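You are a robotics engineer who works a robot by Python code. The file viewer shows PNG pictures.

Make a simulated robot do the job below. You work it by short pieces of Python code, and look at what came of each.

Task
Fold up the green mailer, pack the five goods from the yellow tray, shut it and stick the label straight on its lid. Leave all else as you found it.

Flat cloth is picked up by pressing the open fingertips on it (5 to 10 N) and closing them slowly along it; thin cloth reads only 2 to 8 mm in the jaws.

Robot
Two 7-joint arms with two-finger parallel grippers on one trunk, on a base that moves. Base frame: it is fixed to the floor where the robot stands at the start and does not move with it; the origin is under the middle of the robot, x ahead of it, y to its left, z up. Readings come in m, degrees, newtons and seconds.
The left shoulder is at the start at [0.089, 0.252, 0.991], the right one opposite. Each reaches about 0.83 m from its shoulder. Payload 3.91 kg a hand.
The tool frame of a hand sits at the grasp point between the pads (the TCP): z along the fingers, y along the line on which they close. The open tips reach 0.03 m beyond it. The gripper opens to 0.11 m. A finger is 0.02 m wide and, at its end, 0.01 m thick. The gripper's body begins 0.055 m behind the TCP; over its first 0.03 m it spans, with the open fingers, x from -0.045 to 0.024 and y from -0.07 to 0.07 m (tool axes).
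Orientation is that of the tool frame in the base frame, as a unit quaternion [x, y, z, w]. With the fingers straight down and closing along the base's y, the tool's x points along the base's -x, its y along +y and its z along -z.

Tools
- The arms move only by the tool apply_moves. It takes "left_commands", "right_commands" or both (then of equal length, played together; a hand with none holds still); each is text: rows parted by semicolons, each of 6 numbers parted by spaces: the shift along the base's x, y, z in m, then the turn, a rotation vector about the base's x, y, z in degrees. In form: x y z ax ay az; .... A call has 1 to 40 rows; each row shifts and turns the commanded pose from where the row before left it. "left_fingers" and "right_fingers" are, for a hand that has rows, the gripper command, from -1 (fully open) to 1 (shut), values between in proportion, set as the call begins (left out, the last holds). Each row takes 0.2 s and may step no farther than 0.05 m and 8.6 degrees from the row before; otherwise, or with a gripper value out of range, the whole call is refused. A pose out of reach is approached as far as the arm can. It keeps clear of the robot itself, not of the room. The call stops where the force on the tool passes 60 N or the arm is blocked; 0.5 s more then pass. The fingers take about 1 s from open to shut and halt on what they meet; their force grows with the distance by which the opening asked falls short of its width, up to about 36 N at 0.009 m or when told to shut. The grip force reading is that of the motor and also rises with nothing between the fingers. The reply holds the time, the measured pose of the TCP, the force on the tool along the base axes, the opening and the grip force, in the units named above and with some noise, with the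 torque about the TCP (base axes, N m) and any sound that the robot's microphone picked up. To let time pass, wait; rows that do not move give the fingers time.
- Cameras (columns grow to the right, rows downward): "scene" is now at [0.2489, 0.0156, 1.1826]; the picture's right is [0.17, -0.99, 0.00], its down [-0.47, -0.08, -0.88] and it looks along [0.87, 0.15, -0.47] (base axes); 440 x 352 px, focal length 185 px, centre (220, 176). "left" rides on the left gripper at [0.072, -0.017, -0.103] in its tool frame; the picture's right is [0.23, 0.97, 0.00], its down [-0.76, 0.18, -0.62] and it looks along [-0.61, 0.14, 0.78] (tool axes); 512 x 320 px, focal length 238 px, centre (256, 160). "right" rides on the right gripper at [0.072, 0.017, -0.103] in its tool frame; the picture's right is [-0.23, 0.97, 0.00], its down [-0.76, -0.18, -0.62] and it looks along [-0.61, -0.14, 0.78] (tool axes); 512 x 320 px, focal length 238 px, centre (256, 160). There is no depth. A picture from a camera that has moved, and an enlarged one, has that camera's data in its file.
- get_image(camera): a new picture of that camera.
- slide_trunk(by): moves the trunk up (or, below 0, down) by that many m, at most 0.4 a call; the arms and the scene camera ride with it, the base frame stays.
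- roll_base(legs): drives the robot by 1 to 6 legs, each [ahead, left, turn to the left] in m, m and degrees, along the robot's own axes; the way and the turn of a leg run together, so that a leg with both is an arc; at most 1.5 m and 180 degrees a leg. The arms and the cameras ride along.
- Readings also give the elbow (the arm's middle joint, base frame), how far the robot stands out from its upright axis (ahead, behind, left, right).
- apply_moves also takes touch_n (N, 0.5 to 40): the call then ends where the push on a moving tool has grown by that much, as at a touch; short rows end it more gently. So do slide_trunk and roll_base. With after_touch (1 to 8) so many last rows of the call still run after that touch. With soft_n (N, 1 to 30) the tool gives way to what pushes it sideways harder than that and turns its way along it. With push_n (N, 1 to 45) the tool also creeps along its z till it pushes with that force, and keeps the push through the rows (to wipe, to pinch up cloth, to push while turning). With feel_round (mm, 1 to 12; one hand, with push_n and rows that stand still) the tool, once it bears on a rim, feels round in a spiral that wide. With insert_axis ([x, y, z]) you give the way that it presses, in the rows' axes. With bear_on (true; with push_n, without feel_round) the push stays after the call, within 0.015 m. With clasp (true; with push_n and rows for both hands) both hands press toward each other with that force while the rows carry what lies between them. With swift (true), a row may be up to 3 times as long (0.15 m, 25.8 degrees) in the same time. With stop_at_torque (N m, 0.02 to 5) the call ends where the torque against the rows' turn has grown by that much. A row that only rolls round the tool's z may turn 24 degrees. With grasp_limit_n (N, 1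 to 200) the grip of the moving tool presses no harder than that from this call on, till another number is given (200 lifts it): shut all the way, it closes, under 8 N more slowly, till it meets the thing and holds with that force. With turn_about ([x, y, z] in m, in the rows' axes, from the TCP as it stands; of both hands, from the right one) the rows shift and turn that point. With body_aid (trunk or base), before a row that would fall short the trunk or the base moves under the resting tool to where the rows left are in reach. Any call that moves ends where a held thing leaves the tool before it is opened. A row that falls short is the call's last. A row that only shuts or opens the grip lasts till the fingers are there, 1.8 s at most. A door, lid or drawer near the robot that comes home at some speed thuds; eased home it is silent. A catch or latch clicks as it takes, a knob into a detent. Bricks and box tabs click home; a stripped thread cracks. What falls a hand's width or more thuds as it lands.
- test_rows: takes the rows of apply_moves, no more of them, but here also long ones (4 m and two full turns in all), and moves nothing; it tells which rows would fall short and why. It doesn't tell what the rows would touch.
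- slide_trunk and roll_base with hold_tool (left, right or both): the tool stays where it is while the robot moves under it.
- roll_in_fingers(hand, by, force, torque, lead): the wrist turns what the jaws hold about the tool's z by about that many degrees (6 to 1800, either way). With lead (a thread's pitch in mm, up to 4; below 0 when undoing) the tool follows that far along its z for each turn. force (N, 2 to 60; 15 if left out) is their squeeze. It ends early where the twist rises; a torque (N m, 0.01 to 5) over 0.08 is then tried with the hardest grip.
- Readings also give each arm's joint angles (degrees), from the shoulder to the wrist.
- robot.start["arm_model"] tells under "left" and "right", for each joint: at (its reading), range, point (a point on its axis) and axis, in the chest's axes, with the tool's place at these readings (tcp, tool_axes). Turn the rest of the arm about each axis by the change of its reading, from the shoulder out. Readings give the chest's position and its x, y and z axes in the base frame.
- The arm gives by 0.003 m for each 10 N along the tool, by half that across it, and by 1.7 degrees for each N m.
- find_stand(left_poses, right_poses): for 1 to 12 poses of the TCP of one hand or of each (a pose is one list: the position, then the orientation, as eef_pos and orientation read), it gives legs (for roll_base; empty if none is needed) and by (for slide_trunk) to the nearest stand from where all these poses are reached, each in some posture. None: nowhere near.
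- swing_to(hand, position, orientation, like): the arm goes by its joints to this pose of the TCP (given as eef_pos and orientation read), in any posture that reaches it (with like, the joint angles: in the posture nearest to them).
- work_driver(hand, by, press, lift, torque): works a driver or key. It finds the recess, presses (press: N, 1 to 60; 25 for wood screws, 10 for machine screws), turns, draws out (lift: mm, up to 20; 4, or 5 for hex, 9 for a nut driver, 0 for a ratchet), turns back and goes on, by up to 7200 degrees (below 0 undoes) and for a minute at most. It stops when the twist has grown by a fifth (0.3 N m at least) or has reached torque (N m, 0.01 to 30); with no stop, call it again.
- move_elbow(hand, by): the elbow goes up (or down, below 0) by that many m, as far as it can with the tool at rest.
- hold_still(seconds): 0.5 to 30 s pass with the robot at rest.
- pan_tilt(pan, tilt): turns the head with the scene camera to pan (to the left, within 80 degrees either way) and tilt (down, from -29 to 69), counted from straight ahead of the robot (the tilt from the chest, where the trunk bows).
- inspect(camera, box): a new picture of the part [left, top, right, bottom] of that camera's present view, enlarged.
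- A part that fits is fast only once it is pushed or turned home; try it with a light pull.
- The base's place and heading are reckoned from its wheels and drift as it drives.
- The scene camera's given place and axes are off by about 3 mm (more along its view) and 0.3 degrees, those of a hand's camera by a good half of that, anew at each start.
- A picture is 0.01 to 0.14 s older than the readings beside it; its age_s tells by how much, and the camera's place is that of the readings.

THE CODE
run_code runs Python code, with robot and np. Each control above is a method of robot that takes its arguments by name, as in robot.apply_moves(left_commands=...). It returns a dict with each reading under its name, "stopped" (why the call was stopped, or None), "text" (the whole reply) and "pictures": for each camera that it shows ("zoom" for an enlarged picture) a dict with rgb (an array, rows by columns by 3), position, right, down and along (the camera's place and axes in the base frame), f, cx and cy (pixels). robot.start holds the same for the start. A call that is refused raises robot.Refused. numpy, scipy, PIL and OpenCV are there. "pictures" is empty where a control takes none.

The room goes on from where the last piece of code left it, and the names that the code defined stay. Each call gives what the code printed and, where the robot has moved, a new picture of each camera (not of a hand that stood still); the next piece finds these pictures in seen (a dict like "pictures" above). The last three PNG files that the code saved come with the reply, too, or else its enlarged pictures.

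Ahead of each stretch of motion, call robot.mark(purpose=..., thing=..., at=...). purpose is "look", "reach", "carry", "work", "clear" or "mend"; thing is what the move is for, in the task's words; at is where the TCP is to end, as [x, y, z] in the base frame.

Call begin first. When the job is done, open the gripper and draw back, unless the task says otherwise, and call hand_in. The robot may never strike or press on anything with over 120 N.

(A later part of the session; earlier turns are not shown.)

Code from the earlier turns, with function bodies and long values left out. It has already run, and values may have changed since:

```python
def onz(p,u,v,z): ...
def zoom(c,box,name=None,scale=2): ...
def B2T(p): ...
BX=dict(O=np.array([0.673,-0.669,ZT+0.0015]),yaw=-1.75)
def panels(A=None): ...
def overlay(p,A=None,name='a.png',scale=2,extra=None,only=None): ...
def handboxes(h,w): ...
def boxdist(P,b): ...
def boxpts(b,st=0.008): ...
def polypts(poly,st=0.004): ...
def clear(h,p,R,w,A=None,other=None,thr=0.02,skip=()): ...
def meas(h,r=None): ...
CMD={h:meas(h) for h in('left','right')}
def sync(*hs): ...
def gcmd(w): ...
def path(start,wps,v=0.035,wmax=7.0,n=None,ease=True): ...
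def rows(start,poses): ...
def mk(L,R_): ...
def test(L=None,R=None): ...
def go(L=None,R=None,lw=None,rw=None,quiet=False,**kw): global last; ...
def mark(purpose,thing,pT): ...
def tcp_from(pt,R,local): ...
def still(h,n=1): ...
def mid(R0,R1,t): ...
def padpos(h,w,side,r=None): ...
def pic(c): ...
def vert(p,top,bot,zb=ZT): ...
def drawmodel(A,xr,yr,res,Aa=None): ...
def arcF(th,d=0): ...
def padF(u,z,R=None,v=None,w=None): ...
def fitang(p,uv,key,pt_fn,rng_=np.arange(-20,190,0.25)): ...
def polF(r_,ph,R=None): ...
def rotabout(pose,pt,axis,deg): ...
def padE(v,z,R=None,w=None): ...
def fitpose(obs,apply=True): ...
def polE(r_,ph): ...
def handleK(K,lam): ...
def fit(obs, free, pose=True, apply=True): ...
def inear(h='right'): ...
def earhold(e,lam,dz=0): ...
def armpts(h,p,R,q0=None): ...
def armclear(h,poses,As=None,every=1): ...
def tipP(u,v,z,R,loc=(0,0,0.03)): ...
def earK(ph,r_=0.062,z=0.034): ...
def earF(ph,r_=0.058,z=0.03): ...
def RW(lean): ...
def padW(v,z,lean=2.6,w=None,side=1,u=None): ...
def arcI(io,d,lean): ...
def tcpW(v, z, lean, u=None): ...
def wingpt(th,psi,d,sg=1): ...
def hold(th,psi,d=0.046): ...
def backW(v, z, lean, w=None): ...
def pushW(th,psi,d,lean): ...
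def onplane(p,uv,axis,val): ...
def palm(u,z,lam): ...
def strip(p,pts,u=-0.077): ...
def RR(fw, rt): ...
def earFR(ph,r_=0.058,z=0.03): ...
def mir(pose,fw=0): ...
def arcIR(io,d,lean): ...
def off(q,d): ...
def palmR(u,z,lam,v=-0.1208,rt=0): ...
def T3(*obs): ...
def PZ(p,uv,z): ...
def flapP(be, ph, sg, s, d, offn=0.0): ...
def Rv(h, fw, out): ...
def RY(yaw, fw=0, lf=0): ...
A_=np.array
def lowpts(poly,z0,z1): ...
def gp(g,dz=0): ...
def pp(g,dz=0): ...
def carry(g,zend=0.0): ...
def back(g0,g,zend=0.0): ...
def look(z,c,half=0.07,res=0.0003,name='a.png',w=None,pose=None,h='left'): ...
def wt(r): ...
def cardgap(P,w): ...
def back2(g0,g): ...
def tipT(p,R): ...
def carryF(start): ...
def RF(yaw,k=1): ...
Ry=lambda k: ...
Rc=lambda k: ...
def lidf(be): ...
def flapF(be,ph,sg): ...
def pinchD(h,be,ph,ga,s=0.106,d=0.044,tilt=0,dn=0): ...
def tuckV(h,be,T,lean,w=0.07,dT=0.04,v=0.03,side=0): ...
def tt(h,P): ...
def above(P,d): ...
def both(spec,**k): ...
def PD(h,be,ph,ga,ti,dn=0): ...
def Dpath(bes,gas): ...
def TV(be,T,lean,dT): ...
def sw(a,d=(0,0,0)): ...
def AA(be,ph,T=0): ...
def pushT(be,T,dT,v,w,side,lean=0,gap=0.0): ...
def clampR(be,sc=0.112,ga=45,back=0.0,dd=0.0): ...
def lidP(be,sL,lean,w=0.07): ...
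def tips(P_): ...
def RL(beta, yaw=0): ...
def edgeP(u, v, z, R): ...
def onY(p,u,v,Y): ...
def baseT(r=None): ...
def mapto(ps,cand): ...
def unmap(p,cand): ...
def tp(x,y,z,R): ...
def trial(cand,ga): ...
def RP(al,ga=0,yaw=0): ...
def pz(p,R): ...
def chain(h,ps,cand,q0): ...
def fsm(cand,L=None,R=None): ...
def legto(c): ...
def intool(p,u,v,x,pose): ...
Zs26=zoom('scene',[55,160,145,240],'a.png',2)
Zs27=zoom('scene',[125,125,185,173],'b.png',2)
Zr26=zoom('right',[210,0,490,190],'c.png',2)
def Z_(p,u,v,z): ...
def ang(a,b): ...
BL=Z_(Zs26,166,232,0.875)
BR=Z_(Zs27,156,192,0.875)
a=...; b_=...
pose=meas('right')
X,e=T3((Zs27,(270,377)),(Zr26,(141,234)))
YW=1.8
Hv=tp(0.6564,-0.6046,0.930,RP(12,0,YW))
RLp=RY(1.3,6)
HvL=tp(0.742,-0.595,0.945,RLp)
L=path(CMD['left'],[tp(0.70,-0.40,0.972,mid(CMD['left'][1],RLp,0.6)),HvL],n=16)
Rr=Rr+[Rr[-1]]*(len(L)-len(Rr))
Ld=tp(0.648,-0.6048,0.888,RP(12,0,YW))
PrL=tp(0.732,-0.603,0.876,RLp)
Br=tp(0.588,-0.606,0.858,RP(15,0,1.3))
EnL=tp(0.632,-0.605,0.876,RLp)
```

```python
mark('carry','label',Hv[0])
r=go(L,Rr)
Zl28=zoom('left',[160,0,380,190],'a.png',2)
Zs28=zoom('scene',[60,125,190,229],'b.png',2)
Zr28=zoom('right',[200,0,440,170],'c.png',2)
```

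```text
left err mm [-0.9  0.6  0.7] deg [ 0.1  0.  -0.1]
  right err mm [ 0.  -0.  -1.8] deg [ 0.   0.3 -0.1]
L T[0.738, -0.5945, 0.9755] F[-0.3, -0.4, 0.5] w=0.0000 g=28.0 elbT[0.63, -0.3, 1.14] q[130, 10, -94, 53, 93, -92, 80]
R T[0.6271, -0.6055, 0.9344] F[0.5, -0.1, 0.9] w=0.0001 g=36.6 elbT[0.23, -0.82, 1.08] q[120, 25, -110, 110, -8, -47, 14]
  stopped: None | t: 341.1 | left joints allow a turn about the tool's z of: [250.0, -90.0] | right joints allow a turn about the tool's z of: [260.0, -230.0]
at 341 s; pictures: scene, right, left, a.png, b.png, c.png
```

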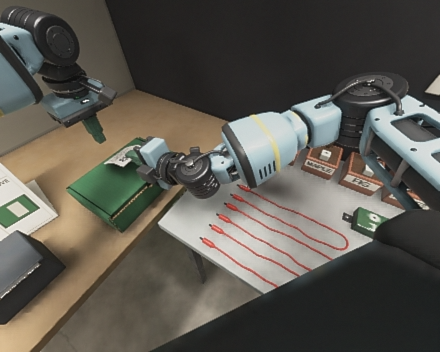

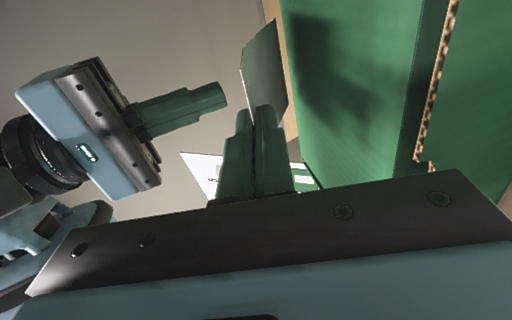

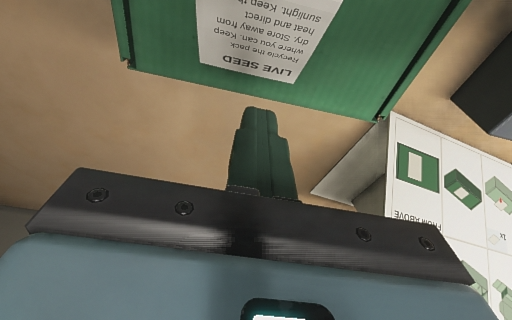

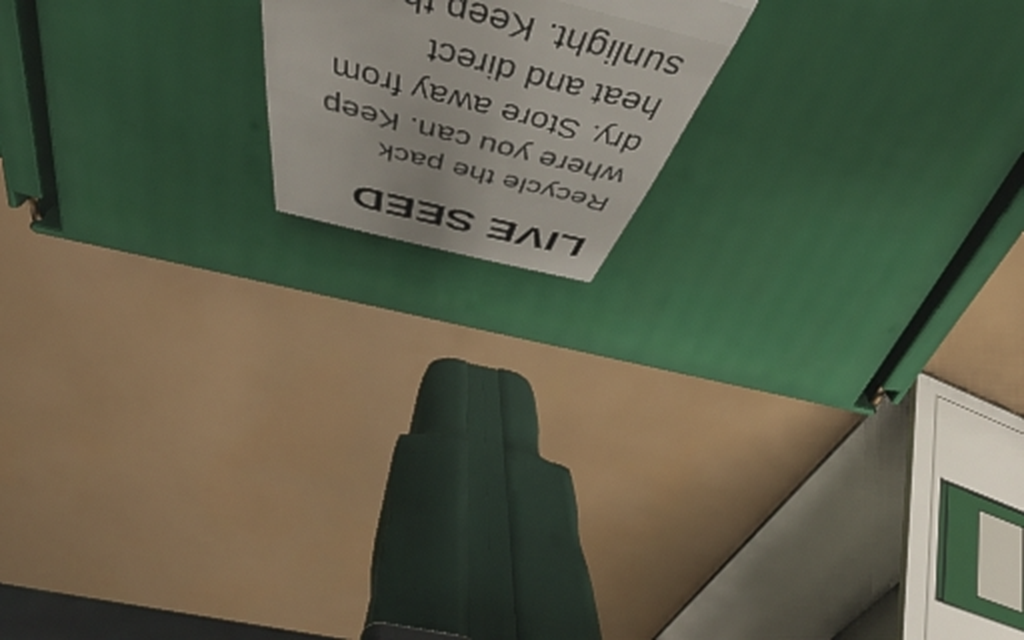

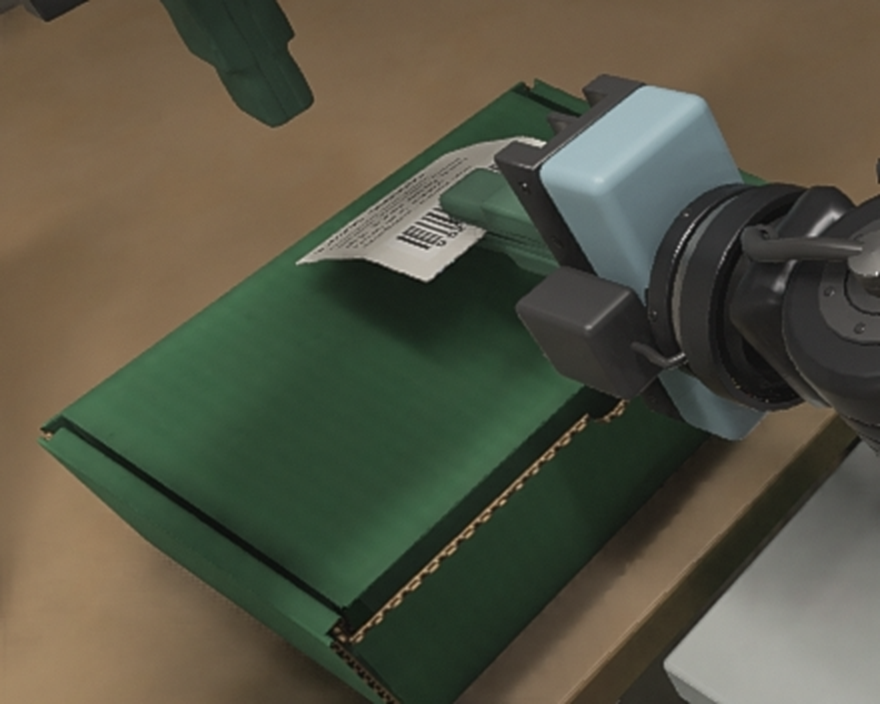

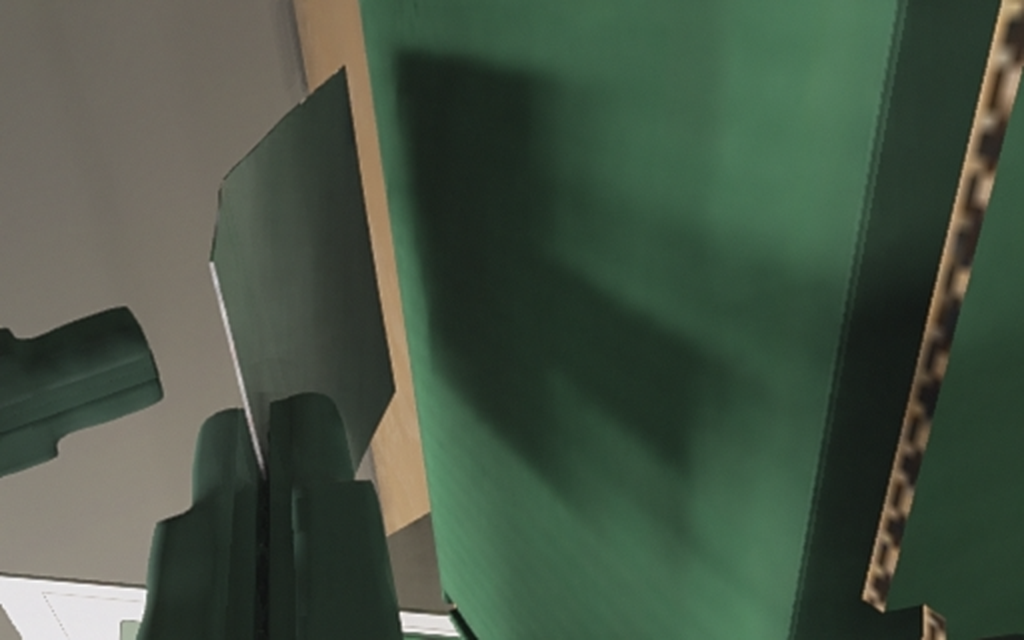

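```python
FLc=T3((Zl28,(592,282)),(Zs28,(296,264)),(Zr28,(395,390)));FRc=T3((Zl28,(276,210)),(Zr28,(345,65)))
print('far left',FLc,'far right',FRc, T3((Zl28,(592,282)),(Zr28,(395,390))))
print('front left',T3((Zs28,(427,282)),(Zr28,(395,390))) if 0 else np.round(Z_(Zs28,427,282,0.932),4))
a,b_=Z_(Zl28,34,232,0.876),Z_(Zl28,872,413,0.876);print('lid back edge',np.round(a,4),np.round(b_,4),ang(a,b_)-90)
for z in(0.884,0.888):
    a,b_=Z_(Zl28,276,210,z),Z_(Zl28,592,282,z);print(z,'label far edge',np.round(a,4),np.round(b_,4),ang(a,b_)-90,np.linalg.norm(a-b_))
a,b_=Z_(Zl28,61,228,0.875),Z_(Zl28,36,0,0.875);print('lid right edge',np.round(a,4),np.round(b_,4),ang(b_,a))
a,b_=Z_(Zl28,858,405,0.875),Z_(Zl28,1023,152,0.875);print('lid left edge',np.round(a,4),np.round(b_,4),ang(b_,a))
print('lid FL',np.round(Z_(Zs28,349,607,0.875),4),'lid BL',np.round(Z_(Zs28,63,417,0.875),4),T3((Zs28,(63,417)),(Zl28,(858,405))))
P,R=meas('right');print('tip',np.round(P+R[:,2]*0.03,4),'yaw',np.degrees(np.arctan2(R[1,2],R[0,2])),'roll',np.degrees(np.arcsin(R[2,0])))
```

```text
far left (array([ 0.7373, -0.5648,  0.8868]), np.float64(1.7)) far right (array([ 0.7392, -0.6414,  0.8857]), np.float64(2.5)) (array([ 0.7369, -0.5648,  0.8862]), np.float64(1.3))
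front left [ 0.6367 -0.5674  0.932 ]
lid back edge [ 0.7642 -0.6999  0.876 ] [ 0.7583 -0.4696  0.876 ] 1.4500000000000028
0.884 label far edge [ 0.7396 -0.6406  0.884 ] [ 0.7376 -0.5637  0.884 ] 1.5 0.07697392362023023
0.888 label far edge [ 0.7377 -0.64    0.888 ] [ 0.7358 -0.5647  0.888 ] 1.5 0.07531321329401162
lid right edge [ 0.7619 -0.6937  0.875 ] [ 0.7126 -0.694   0.875 ] 0.37
lid left edge [ 0.7575 -0.4743  0.875 ] [ 0.687  -0.4781  0.875 ] 3.1
lid FL [ 0.6008 -0.4774  0.875 ] lid BL [ 0.7594 -0.4727  0.875 ] (array([ 0.7585, -0.4731,  0.8746]), np.float64(1.6))
tip [ 0.6564 -0.6047  0.928 ] yaw 1.7298577676792901 roll -0.016960161549357332
at 341 s; pictures: none, as the robot has not moved
```

```python
Rl=CMD['right'][1];e=meas('right')[0]-CMD['right'][0]
ds=[0.049,0.045,0.042,0.039,0.036,0.033,0.030,0.027,0.024,0.021,0.018,0.016,0.0145]
Rr=[]
for d in ds:
    dd=min(d,0.042);x=0.738-(0.0946-7.26*dd**2)
    p,R=tp(x,-0.6047+(x-0.6564)*np.tan(np.radians(1.5)),0.875+d,Rl);Rr.append((p-e,R))
PL=tp(0.731,-0.6032,0.890,RLp)
L=path(CMD['left'],[PL],n=len(Rr))
test(L,Rr)
mark('carry','label',Rr[-1][0])
r=go(L,Rr,touch_n=4)
Zl29=zoom('left',[160,0,380,190],'a.png',2)
Zs29=zoom('scene',[60,125,190,229],'b.png',2)
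Zr29=zoom('right',[170,0,410,170],'c.png',2)
```

```text
TEST 13 13 every row is in reach
  left err mm [-0.9 -0.2  0.5] deg [ 0.  -0.1 -0.2]
  right err mm [ 0.4  0.4 -0.9] deg [-0.1  0.2  0. ]
L T[0.727, -0.6035, 0.9203] F[0.4, 0.0, -0.7] w=0.0000 g=28.1 elbT[0.63, -0.31, 1.12] q[126, 10, -97, 55, 92, -87, 82]
R T[0.616, -0.6055, 0.8967] F[-0.2, 0.1, -1.2] w=0.0001 g=35.8 elbT[0.23, -0.82, 1.04] q[114, 26, -110, 110, -14, -48, 15]
  stopped: None | t: 344.2 | left joints allow a turn about the tool's z of: [250.0, -90.0] | right joints allow a turn about the tool's z of: [270.0, -230.0]
at 344 s; pictures: scene, right, left, a.png, b.png, c.png
```

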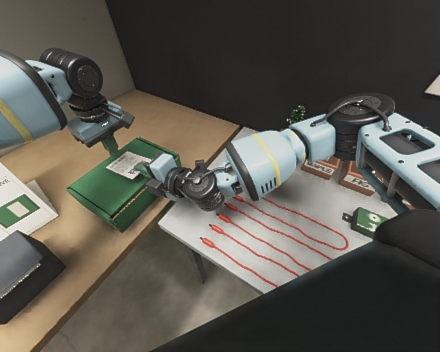

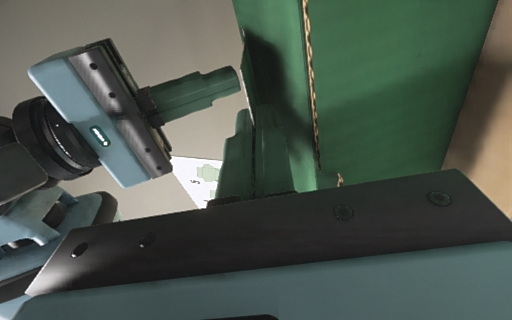

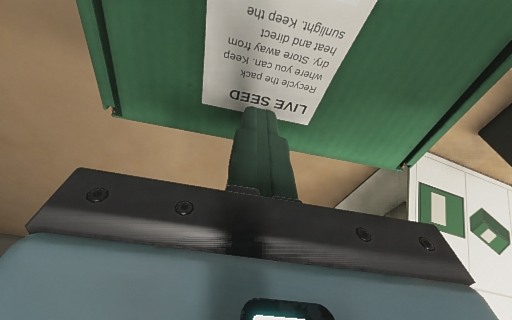

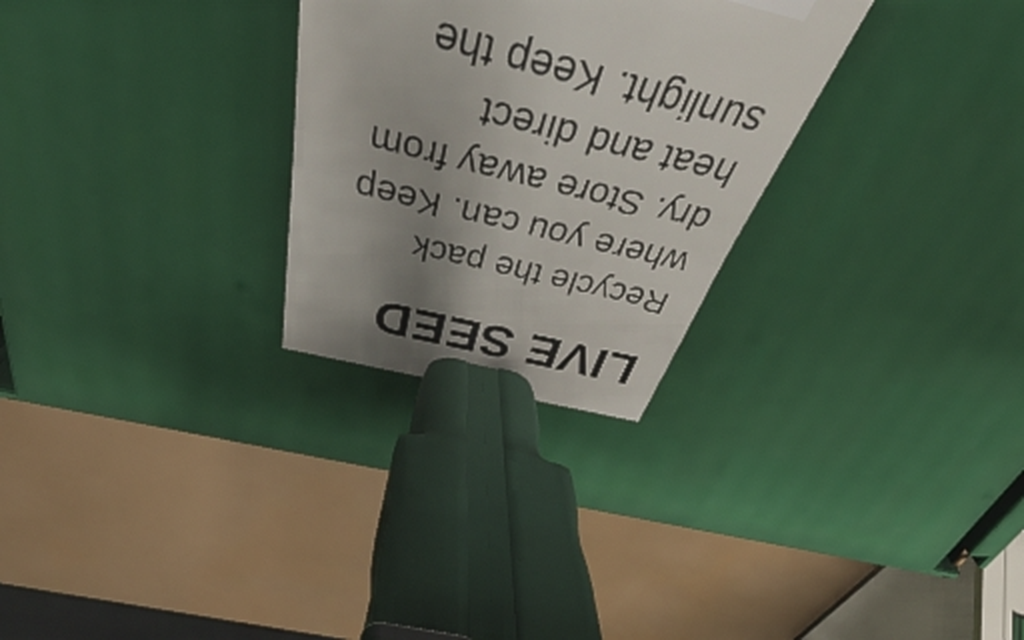

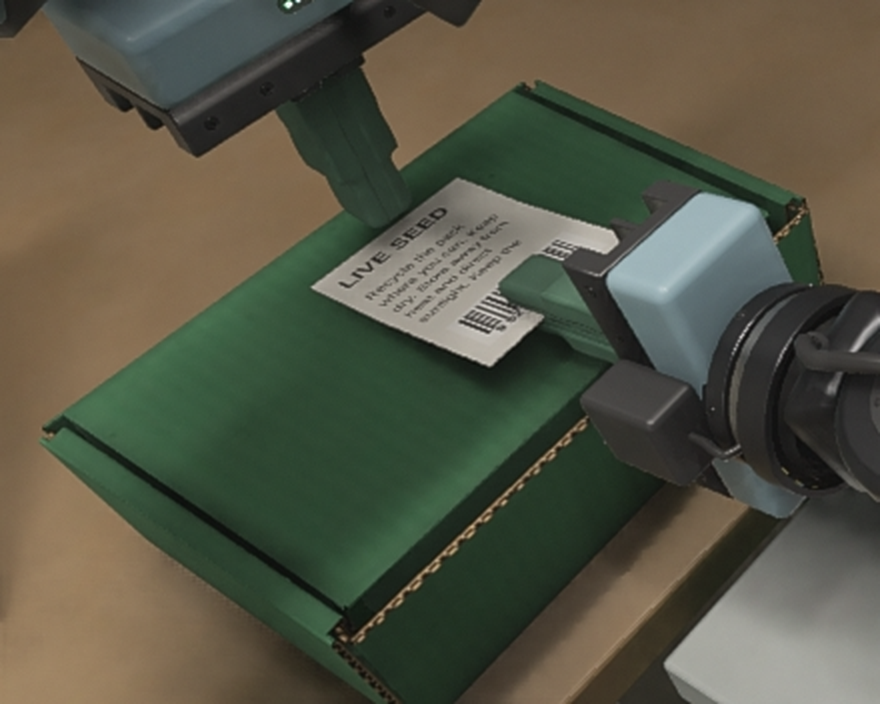

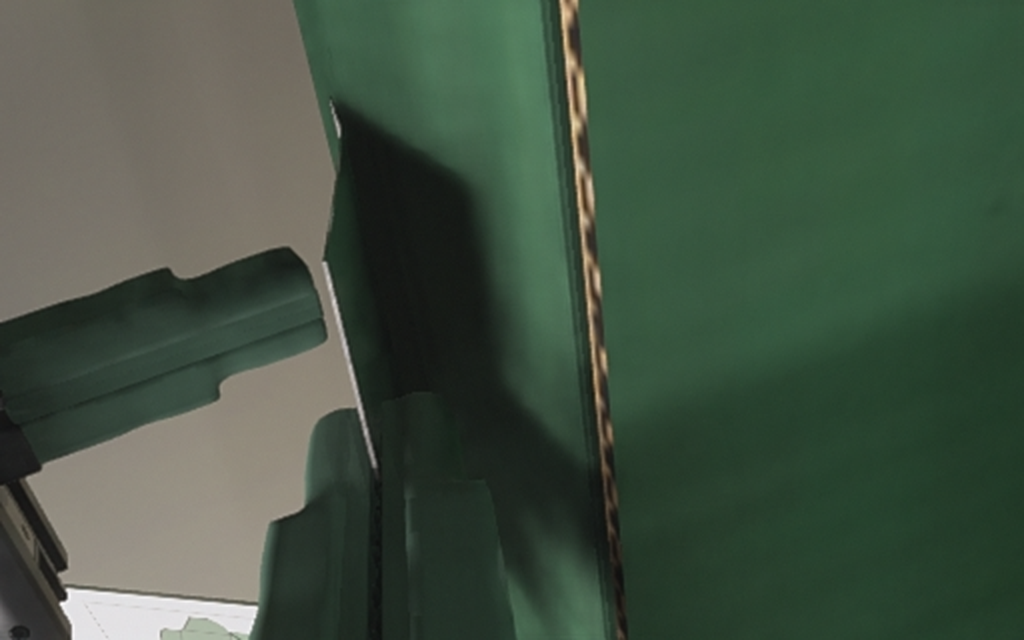

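```python
a,b_=Z_(Zl29,283,348,0.876),Z_(Zl29,639,422,0.876);print('label far edge',np.round(a,4),np.round(b_,4),ang(a,b_)-90,np.linalg.norm(a-b_))
c,d=Z_(Zl29,0,398,0.876),Z_(Zl29,955,577,0.876);print('lid back',np.round(c,4),np.round(d,4),ang(c,d)-90)
RLq=RY(1.5,1)
e=meas('left')[0]-CMD['left'][0]
PL=tp((a[0]+b_[0])/2-0.008,(a[1]+b_[1])/2,0.880,RLq);PL=(PL[0]-e,PL[1])
L=path(CMD['left'],[PL],v=0.005)+[PL]*7
test(L)
mark('work','label',PL[0]-A_([0,0,0.004]))
r=go(L[:-7],touch_n=4)
r=go(still('left',7),push_n=6,insert_axis=[0,0,-1],bear_on=True)
P,R=meas('left');print('tip',np.round(P+R[:,2]*0.03,4))
Zr30=zoom('right',[170,0,410,170],'c.png',2)
```

```text
label far edge [ 0.7368 -0.6395  0.876 ] [ 0.735  -0.5638  0.876 ] 1.3400000000000034 0.07572429126562018
lid back [ 0.7649 -0.6972  0.876 ] [ 0.7588 -0.4685  0.876 ] 1.5400000000000063
TEST 10 0 every row is in reach
  left err mm [-0.3 -0.4  0.6] deg [ 0.1 -0.2  0. ]
L T[0.728, -0.6019, 0.9101] F[-0.1, -0.3, -0.1] w=0.0000 g=27.7 elbT[0.63, -0.31, 1.11] q[124, 9, -95, 50, 95, -89, 79]
R T[0.6161, -0.6057, 0.8968] F[-0.5, 0.1, 0.1] w=0.0001 g=35.7 elbT[0.23, -0.82, 1.04] q[114, 26, -110, 110, -14, -48, 15]
  stopped: None | t: 345.1 | left joints allow a turn about the tool's z of: [250.0, -90.0]
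  left err mm [-0.1  0.6 -4.5] deg [ 0.2 -0.3  0. ]
L T[0.7281, -0.6009, 0.905] F[-0.6, 0.9, 6.3] w=0.0000 g=28.2 elbT[0.63, -0.31, 1.1] q[124, 9, -95, 50, 94, -88, 79]
R T[0.6161, -0.6056, 0.8968] F[2.8, -0.7, 0.7] w=0.0001 g=36.4 elbT[0.23, -0.82, 1.04] q[114, 26, -110, 110, -14, -48, 15]
  stopped: None | t: 346.7 | left_mean force: [-0.69, 0.07, 3.78] | left_still pressing with: 6 | right_mean force: [0.92, 0.48, -0.11] | left joints allow a turn about the tool's z of: [250.0, -90.0]
tip [ 0.7288 -0.6007  0.875 ]
at 347 s; pictures: scene, left, c.png
```

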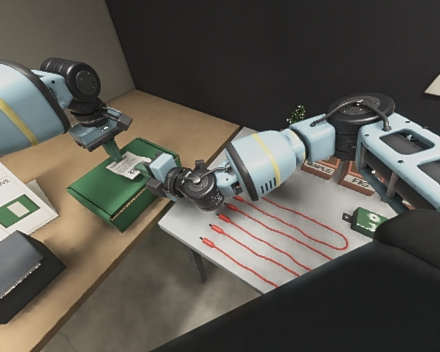

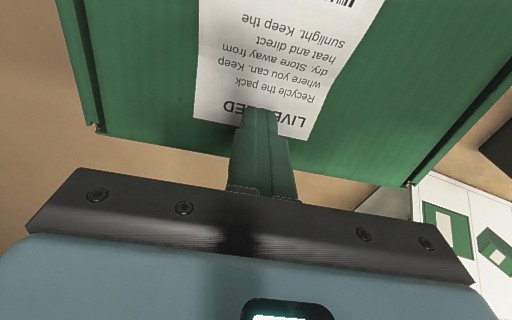

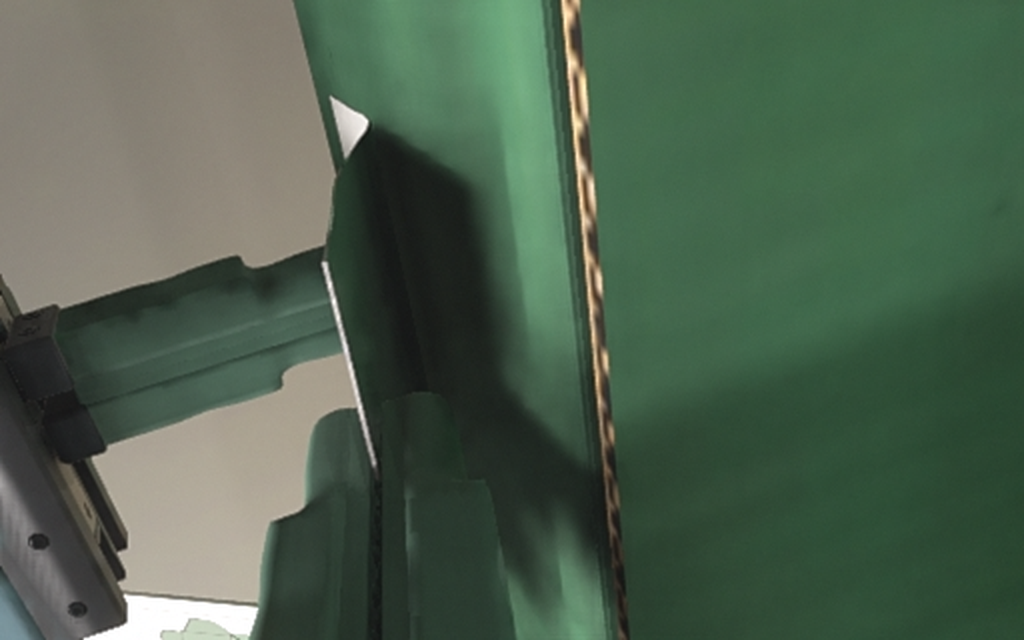

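```python
p0,R0=CMD['right']
Rr=[(p0+A_([0,0,0.002]),R0),(p0+A_([0,0,0.004]),R0)]+path((p0+A_([0,0,0.004]),R0),[(p0+A_([-0.012,-0.0003,0.004]),R0,0.004),(p0+A_([-0.036,-0.001,0.004]),R0,0.008)])
mark('clear','label',Rr[-1][0])
r=go(None,Rr,rw=0.011)
Zs31=zoom('scene',[85,135,165,199],'b.png',2)
Zr31=zoom('right',[170,0,410,170],'c.png',2)
Zl31=zoom('left',[160,0,400,170],'a.png',2)
```

```text
right err mm [-0.4  0.7 -1. ] deg [-0.   0.1 -0.1]
L T[0.7281, -0.6009, 0.905] F[-0.2, 0.9, 5.7] w=0.0000 g=28.1 elbT[0.63, -0.31, 1.1] q[124, 9, -95, 51, 94, -88, 79]
R T[0.5792, -0.6062, 0.9006] F[0.2, -0.3, -0.6] w=0.0111 g=0.1 elbT[0.21, -0.83, 1.05] q[116, 30, -111, 118, -15, -51, 14]
  stopped: None | t: 349.2 | left_still pressing with: 6 | right joints allow a turn about the tool's z of: [280.0, -230.0]
at 349 s; pictures: scene, right, b.png, c.png, a.png
```

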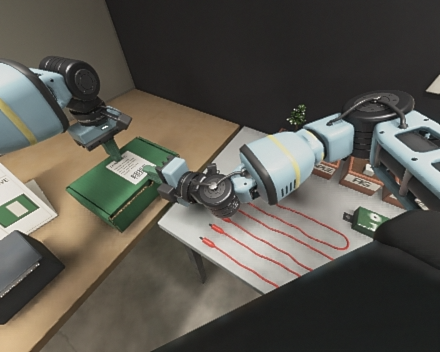

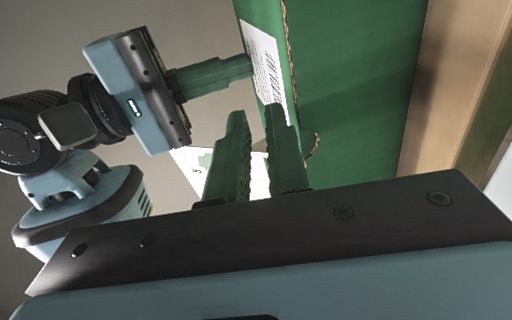

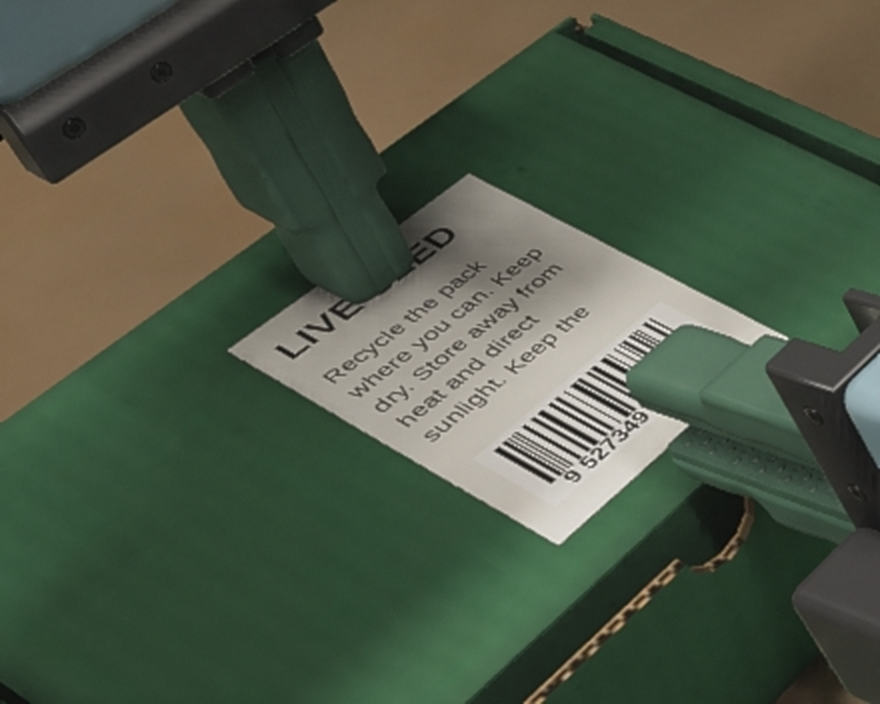

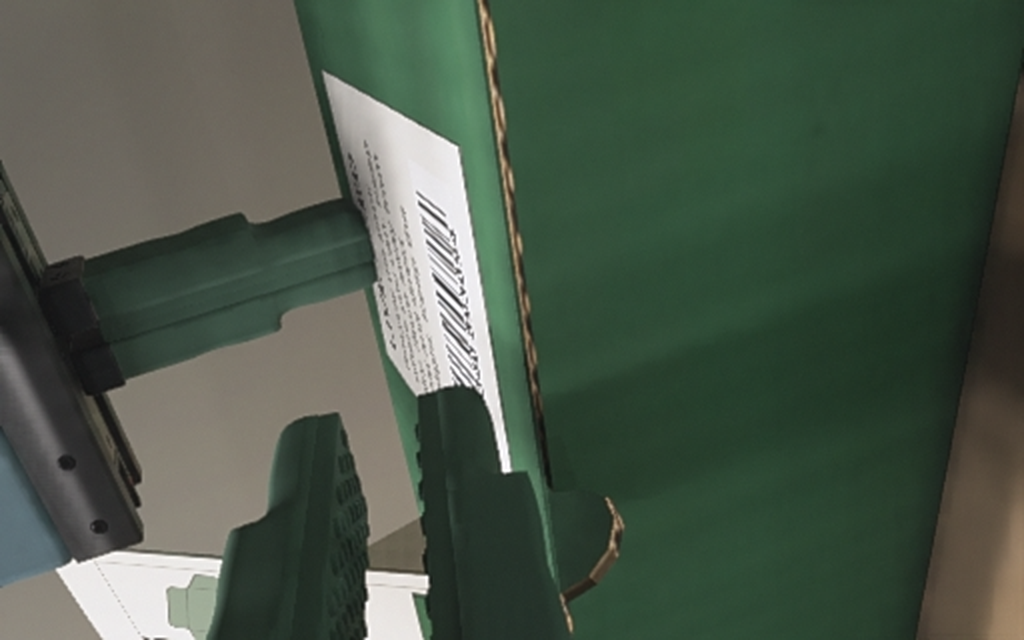

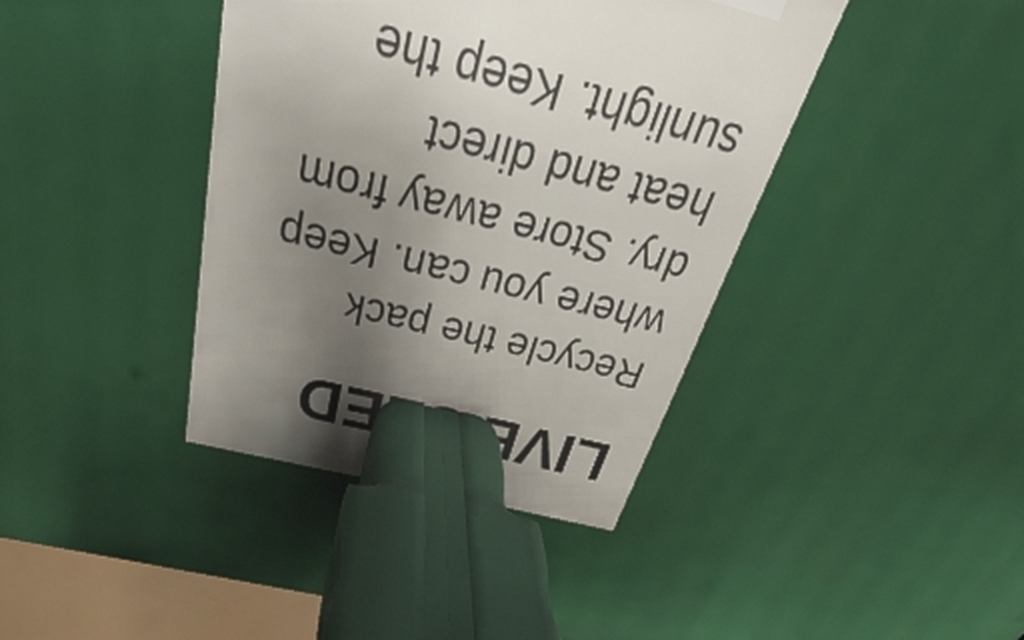

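```python
p0,R0=CMD['right'];RBr=RP(19,0,1.3)
Br=tp(0.5775,-0.606,0.853,RBr)
Rr=path(CMD['right'],[tp(0.574,-0.606,0.893,mid(R0,RBr,0.4))+(0.018,),tp(0.571,-0.606,0.862,RBr)+(0.015,),Br+(0.008,)])
test(None,Rr)
print([clear('right',p,R,0.011,thr=0.012) for p,R in Rr])
mark('reach','green mailer',Br[0])
r=go(None,Rr,quiet=True)
Rr=path(CMD['right'],[(Br[0]+A_([0.008,0,0]),RBr)],v=0.0015,ease=False)
r=go(None,Rr,touch_n=2)
P,R=meas('right');print('tip',np.round(P+R[:,2]*0.03,4))
```

```text
TEST 0 7 every row is in reach
['F/f+ 6', '', '', '', '', '', 'F/f- 9']
  right err mm [ 0.4  0.7 -1.8] deg [-0.1 -0.2  0.1]
L T[0.7281, -0.6009, 0.905] F[-1.1, 0.0, 6.2] w=0.0000 g=27.9 elbT[0.63, -0.31, 1.1] q[124, 9, -95, 51, 94, -88, 79]
R T[0.5576, -0.606, 0.861] F[-1.2, -0.2, -0.3] w=0.0111 g=0.1 elbT[0.2, -0.83, 1.04] q[115, 31, -115, 120, -12, -52, 13]
  stopped: stopped in row 6 (right hand): the force on the tool changed by as much as was asked; the commanded pose now lies on the row's line, as far along as the tool got | t: 353.1 | left_still pressing with: 6 | right joints allow a turn about the tool's z of: [280.0, -220.0] | stopped in row 6 (right hand): the force on the tool changed by as much as was asked; the commanded pose now lies on the row's line, as far along as the tool got
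tip [ 0.586  -0.6053  0.8513]
at 353 s; pictures: scene, right
```

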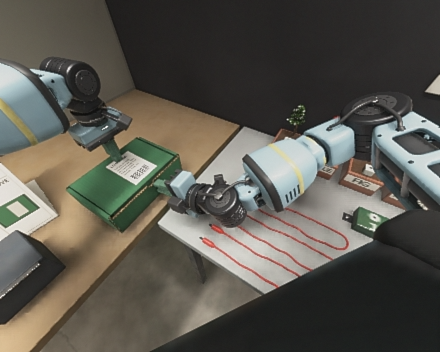

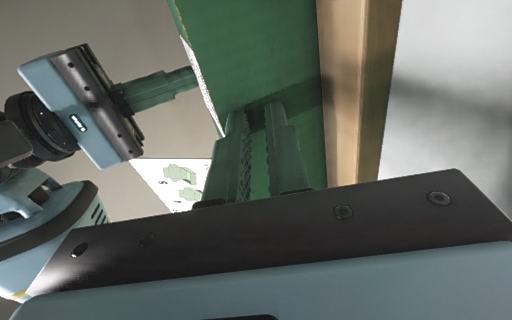

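```python
U=A_([np.cos(np.radians(1.4)),np.sin(np.radians(1.4)),0])
p0,R0=CMD['left']
L=[(p0-U*s,R0) for s in(0.003,0.008,0.014,0.020)]
mark('work','label',p0-U*0.099)
r=go(L,push_n=5,insert_axis=[0,0,-1],bear_on=True)
P,R=meas('left');print('tip',np.round(P+R[:,2]*0.03,4))
Zs32=zoom('scene',[85,135,165,199],'b.png',2)
Zl32=zoom('left',[160,20,400,190],'a.png',2)
```

```text
left err mm [-0.  -0.7  0.3] deg [-0.1 -0.5  0.2]
L T[0.7081, -0.6021, 0.9053] F[2.4, 0.2, 4.6] w=0.0000 g=27.4 elbT[0.63, -0.3, 1.1] q[124, 10, -95, 57, 94, -88, 84]
R T[0.5575, -0.6056, 0.8608] F[-0.7, -0.6, 0.6] w=0.0111 g=0.0 elbT[0.2, -0.83, 1.04] q[115, 31, -115, 120, -12, -52, 13]
  stopped: None | t: 354.4 | left_still pressing with: 5 | left joints allow a turn about the tool's z of: [250.0, -90.0]
tip [ 0.709  -0.602   0.8753]
at 354 s; pictures: scene, left, b.png, a.png
```

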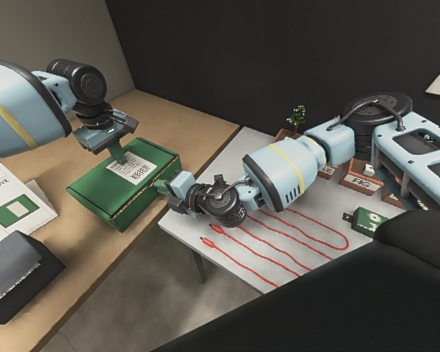

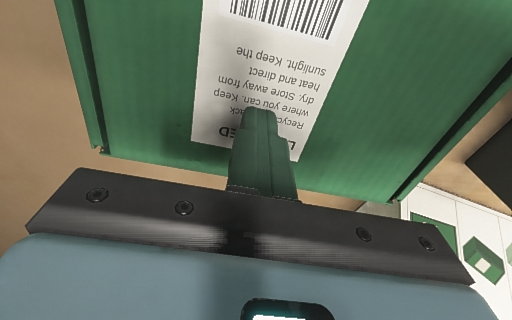

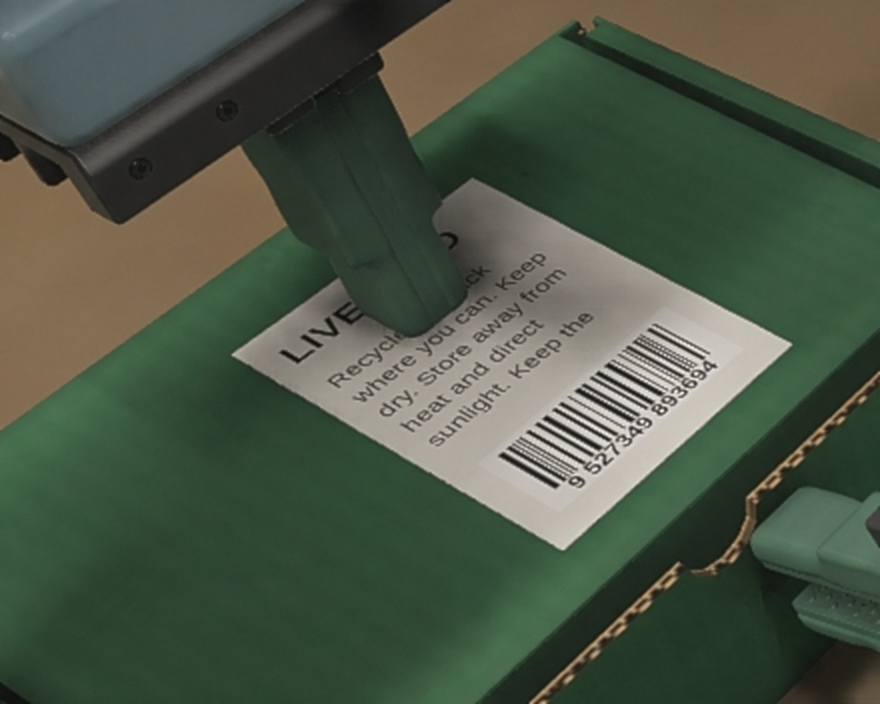

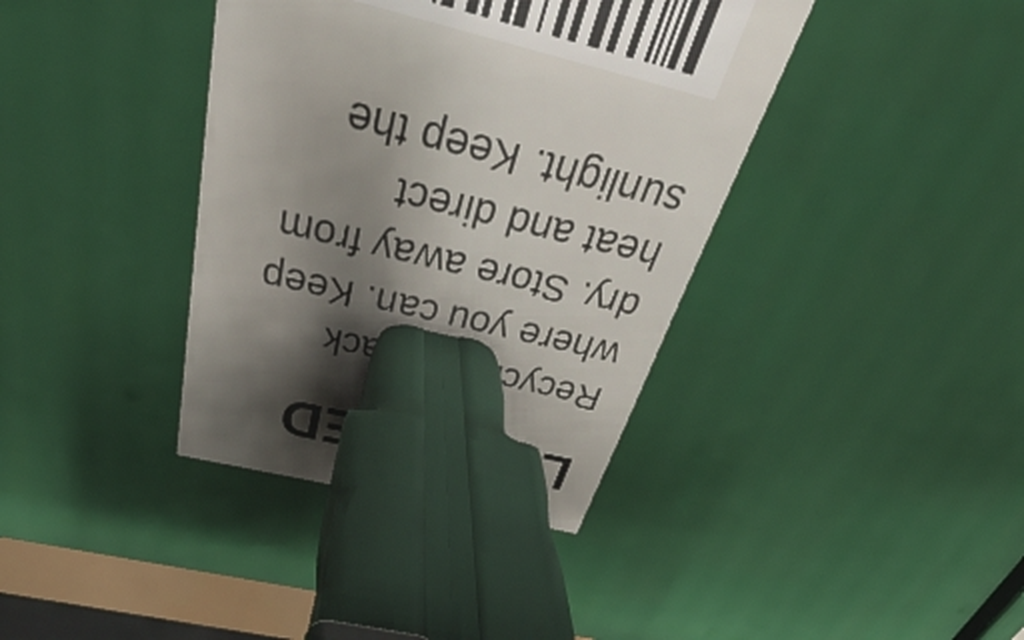

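```python
p0,R0=CMD['left']
L=path((p0,R0),[(p0-U*0.080,R0)],v=0.009)
mark('work','label',L[-1][0])
r=go(L,push_n=6,insert_axis=[0,0,-1],bear_on=True)
P,R=meas('left');print('tip',np.round(P+R[:,2]*0.03,4))
Zs33=zoom('scene',[75,130,185,218],'a.png',2)
if not r['stopped']:
    p0,R0=CMD['left']
    L=[(p0,R0)]*2+path((p0,R0),[(p0+U*0.099,R0)],v=0.009)
    mark('work','label',L[-1][0])
    r=go(L,lw=0.028,push_n=7,insert_axis=[0,0,-1],bear_on=True)
    P,R=meas('left');print('tip',np.round(P+R[:,2]*0.03,4))
    Zs34=zoom('scene',[75,130,185,218],'b.png',2)
    Zl34=zoom('left',[140,0,400,190],'c.png',2)
```

```text
left err mm [-0.6 -0.3 -3.1] deg [-0.2  0.2 -0. ]
L T[0.6276, -0.6043, 0.9022] F[4.8, 0.8, 5.0] w=0.0000 g=28.1 elbT[0.64, -0.29, 1.1] q[124, 12, -94, 74, 92, -88, 100]
R T[0.5575, -0.6057, 0.8608] F[-2.0, -0.3, 0.7] w=0.0110 g=0.0 elbT[0.2, -0.83, 1.04] q[115, 31, -115, 120, -12, -52, 13]
  stopped: None | t: 357.1 | left_still pressing with: 6 | left joints allow a turn about the tool's z of: [270.0, -70.0]
tip [ 0.6284 -0.6043  0.8722]
  left err mm [-4.3 -0.3 -0.6] deg [-0.1  0.7 -0.2]
L T[0.7222, -0.6022, 0.9016] F[-4.0, -2.1, 7.4] w=0.0280 g=0.1 elbT[0.63, -0.31, 1.09] q[122, 10, -92, 52, 92, -89, 80]
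R T[0.5572, -0.6057, 0.8613] F[-0.5, -0.4, 0.4] w=0.0111 g=0.1 elbT[0.2, -0.83, 1.04] q[115, 31, -115, 120, -11, -52, 13]
  stopped: None | t: 360.6 | left_still pressing with: 7 | left joints allow a turn about the tool's z of: [250.0, -90.0]
tip [ 0.7227 -0.6022  0.8716]
at 361 s; pictures: scene, left, a.png, b.png, c.png
```

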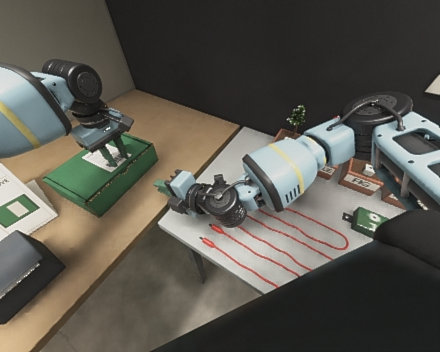

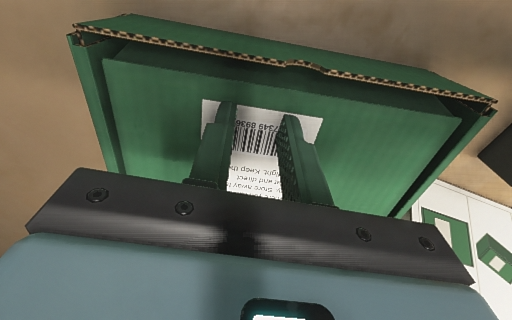

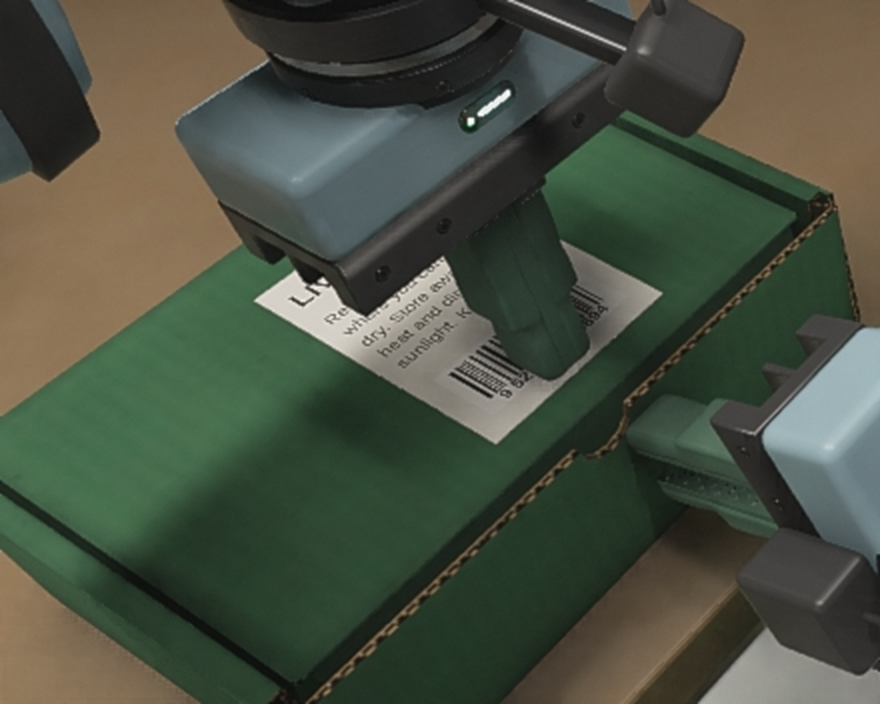

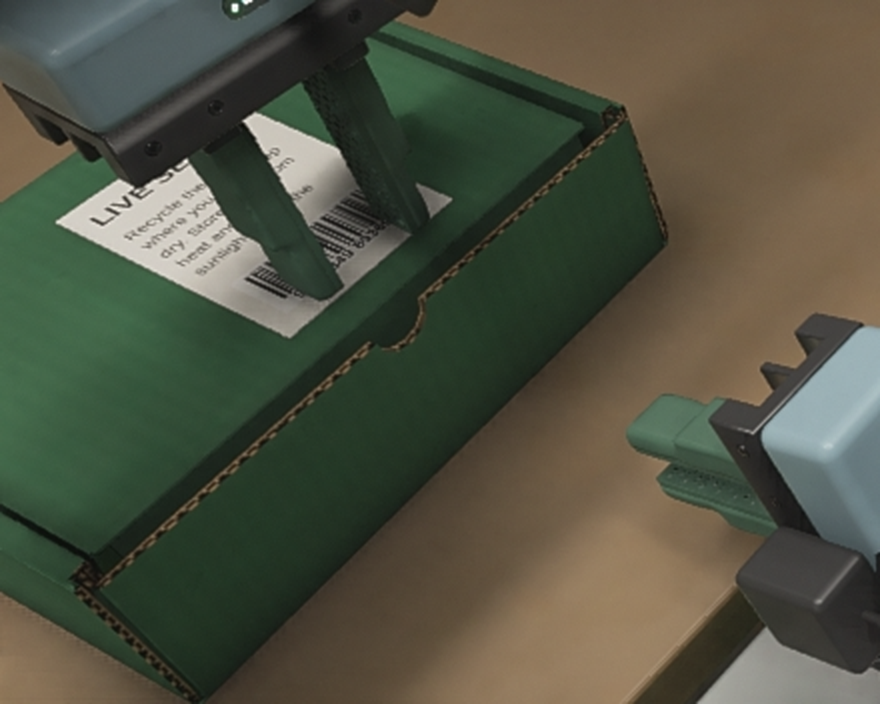

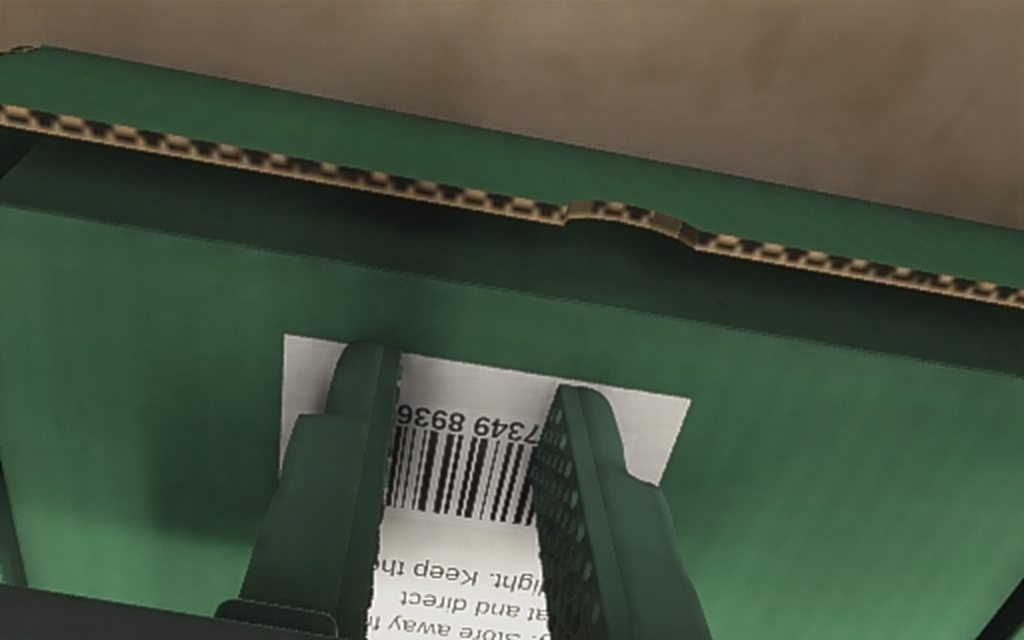

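```python
p0,R0=CMD['left'];pS=p0.copy()
L=[(p0-U*s,R0) for s in(0.003,0.008,0.013,0.018)]
mark('mend','green mailer',p0-U*0.095)
r=go(L,push_n=8,insert_axis=[0,0,-1],bear_on=True)
P,R=meas('left');print('tip',np.round(P+R[:,2]*0.03,4))
Zl35=zoom('left',[140,0,400,190],'c.png',2)
```

```text
left err mm [5.  1.8 1. ] deg [ 0.2 -0.7  0. ]
L T[0.7092, -0.6009, 0.9026] F[3.6, 0.2, 7.3] w=0.0280 g=0.0 elbT[0.63, -0.3, 1.09] q[122, 11, -92, 57, 91, -89, 84]
R T[0.5577, -0.6056, 0.8611] F[-0.3, 0.1, -0.1] w=0.0111 g=0.2 elbT[0.2, -0.83, 1.04] q[115, 31, -115, 120, -11, -52, 13]
  stopped: None | t: 361.8 | left_still pressing with: 8 | left joints allow a turn about the tool's z of: [250.0, -90.0]
tip [ 0.7101 -0.6008  0.8726]
at 362 s; pictures: scene, left, c.png
```

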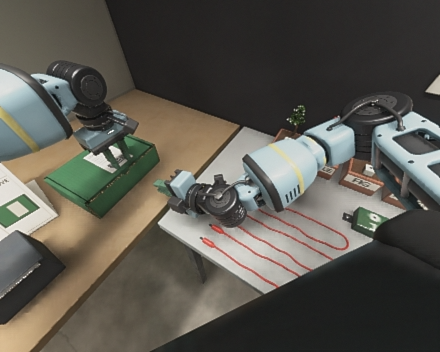

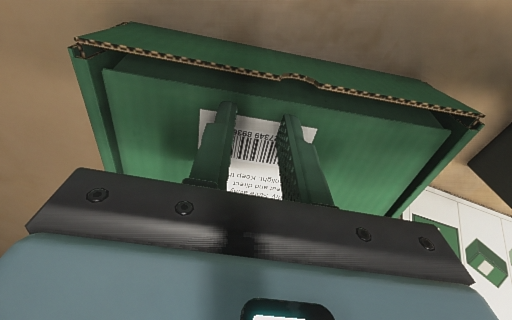

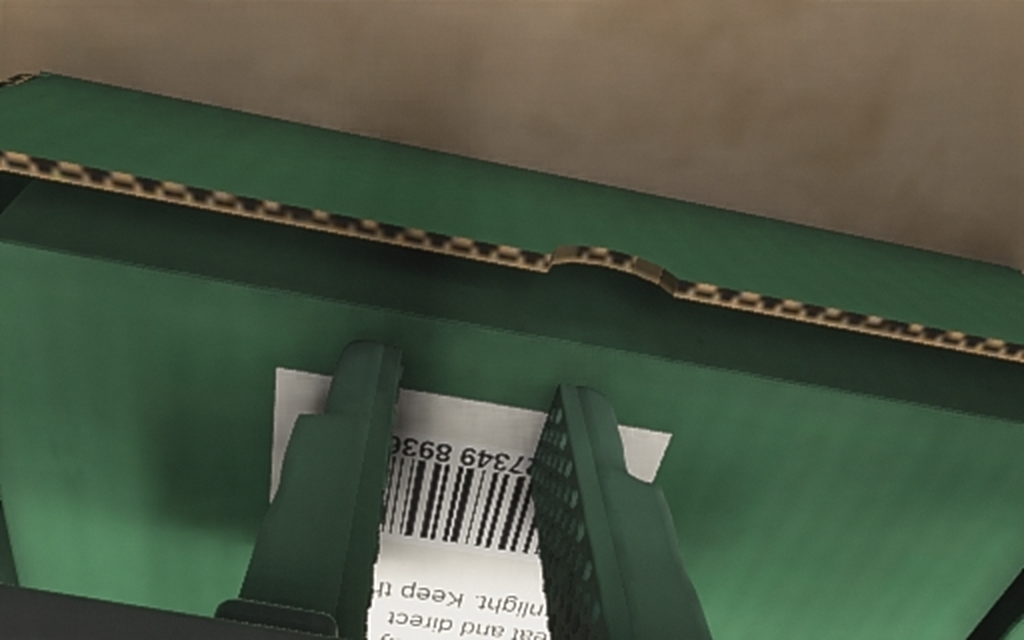

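```python
for Z,pts in((Zl34,[(285,334),(692,399),(0,204),(1023,378),(566,215),(697,240),(45,45),(1023,230)]),(Zl35,[(276,367),(672,434),(0,241),(1023,420),(549,262),(679,287),(45,72),(1023,270)])):
    Q=[Z_(Z,u,v,z) for (u,v),z in zip(pts,[0.872]*4+[0.875]*2+[0.8]*2)]
    print(np.round(np.array(Q)[:,:2],4).tolist(),'label yaw',ang(Q[0],Q[1])-90,'lid',ang(Q[2],Q[3])-90,'foot',ang(Q[6],Q[7])-90)
Zs35=zoom('scene',[35,125,175,237],'a.png',2)
Zr35=zoom('right',[150,0,390,170],'b.png',2)
```

```text
[[0.7164, -0.6358], [0.7101, -0.5609], [0.7058, -0.6823], [0.6906, -0.5044], [0.6837, -0.5952], [0.682, -0.5737], [0.6989, -0.703], [0.6785, -0.4691]] label yaw 4.859999999999999 lid 4.8799999999999955 foot 4.980000000000004
[[0.7109, -0.6355], [0.7056, -0.5597], [0.6995, -0.682], [0.6855, -0.4966], [0.6786, -0.594], [0.6771, -0.5718], [0.6924, -0.7025], [0.6752, -0.4607]] label yaw 4.0 lid 4.310000000000002 foot 4.079999999999998
at 362 s; pictures: a.png, b.png
```

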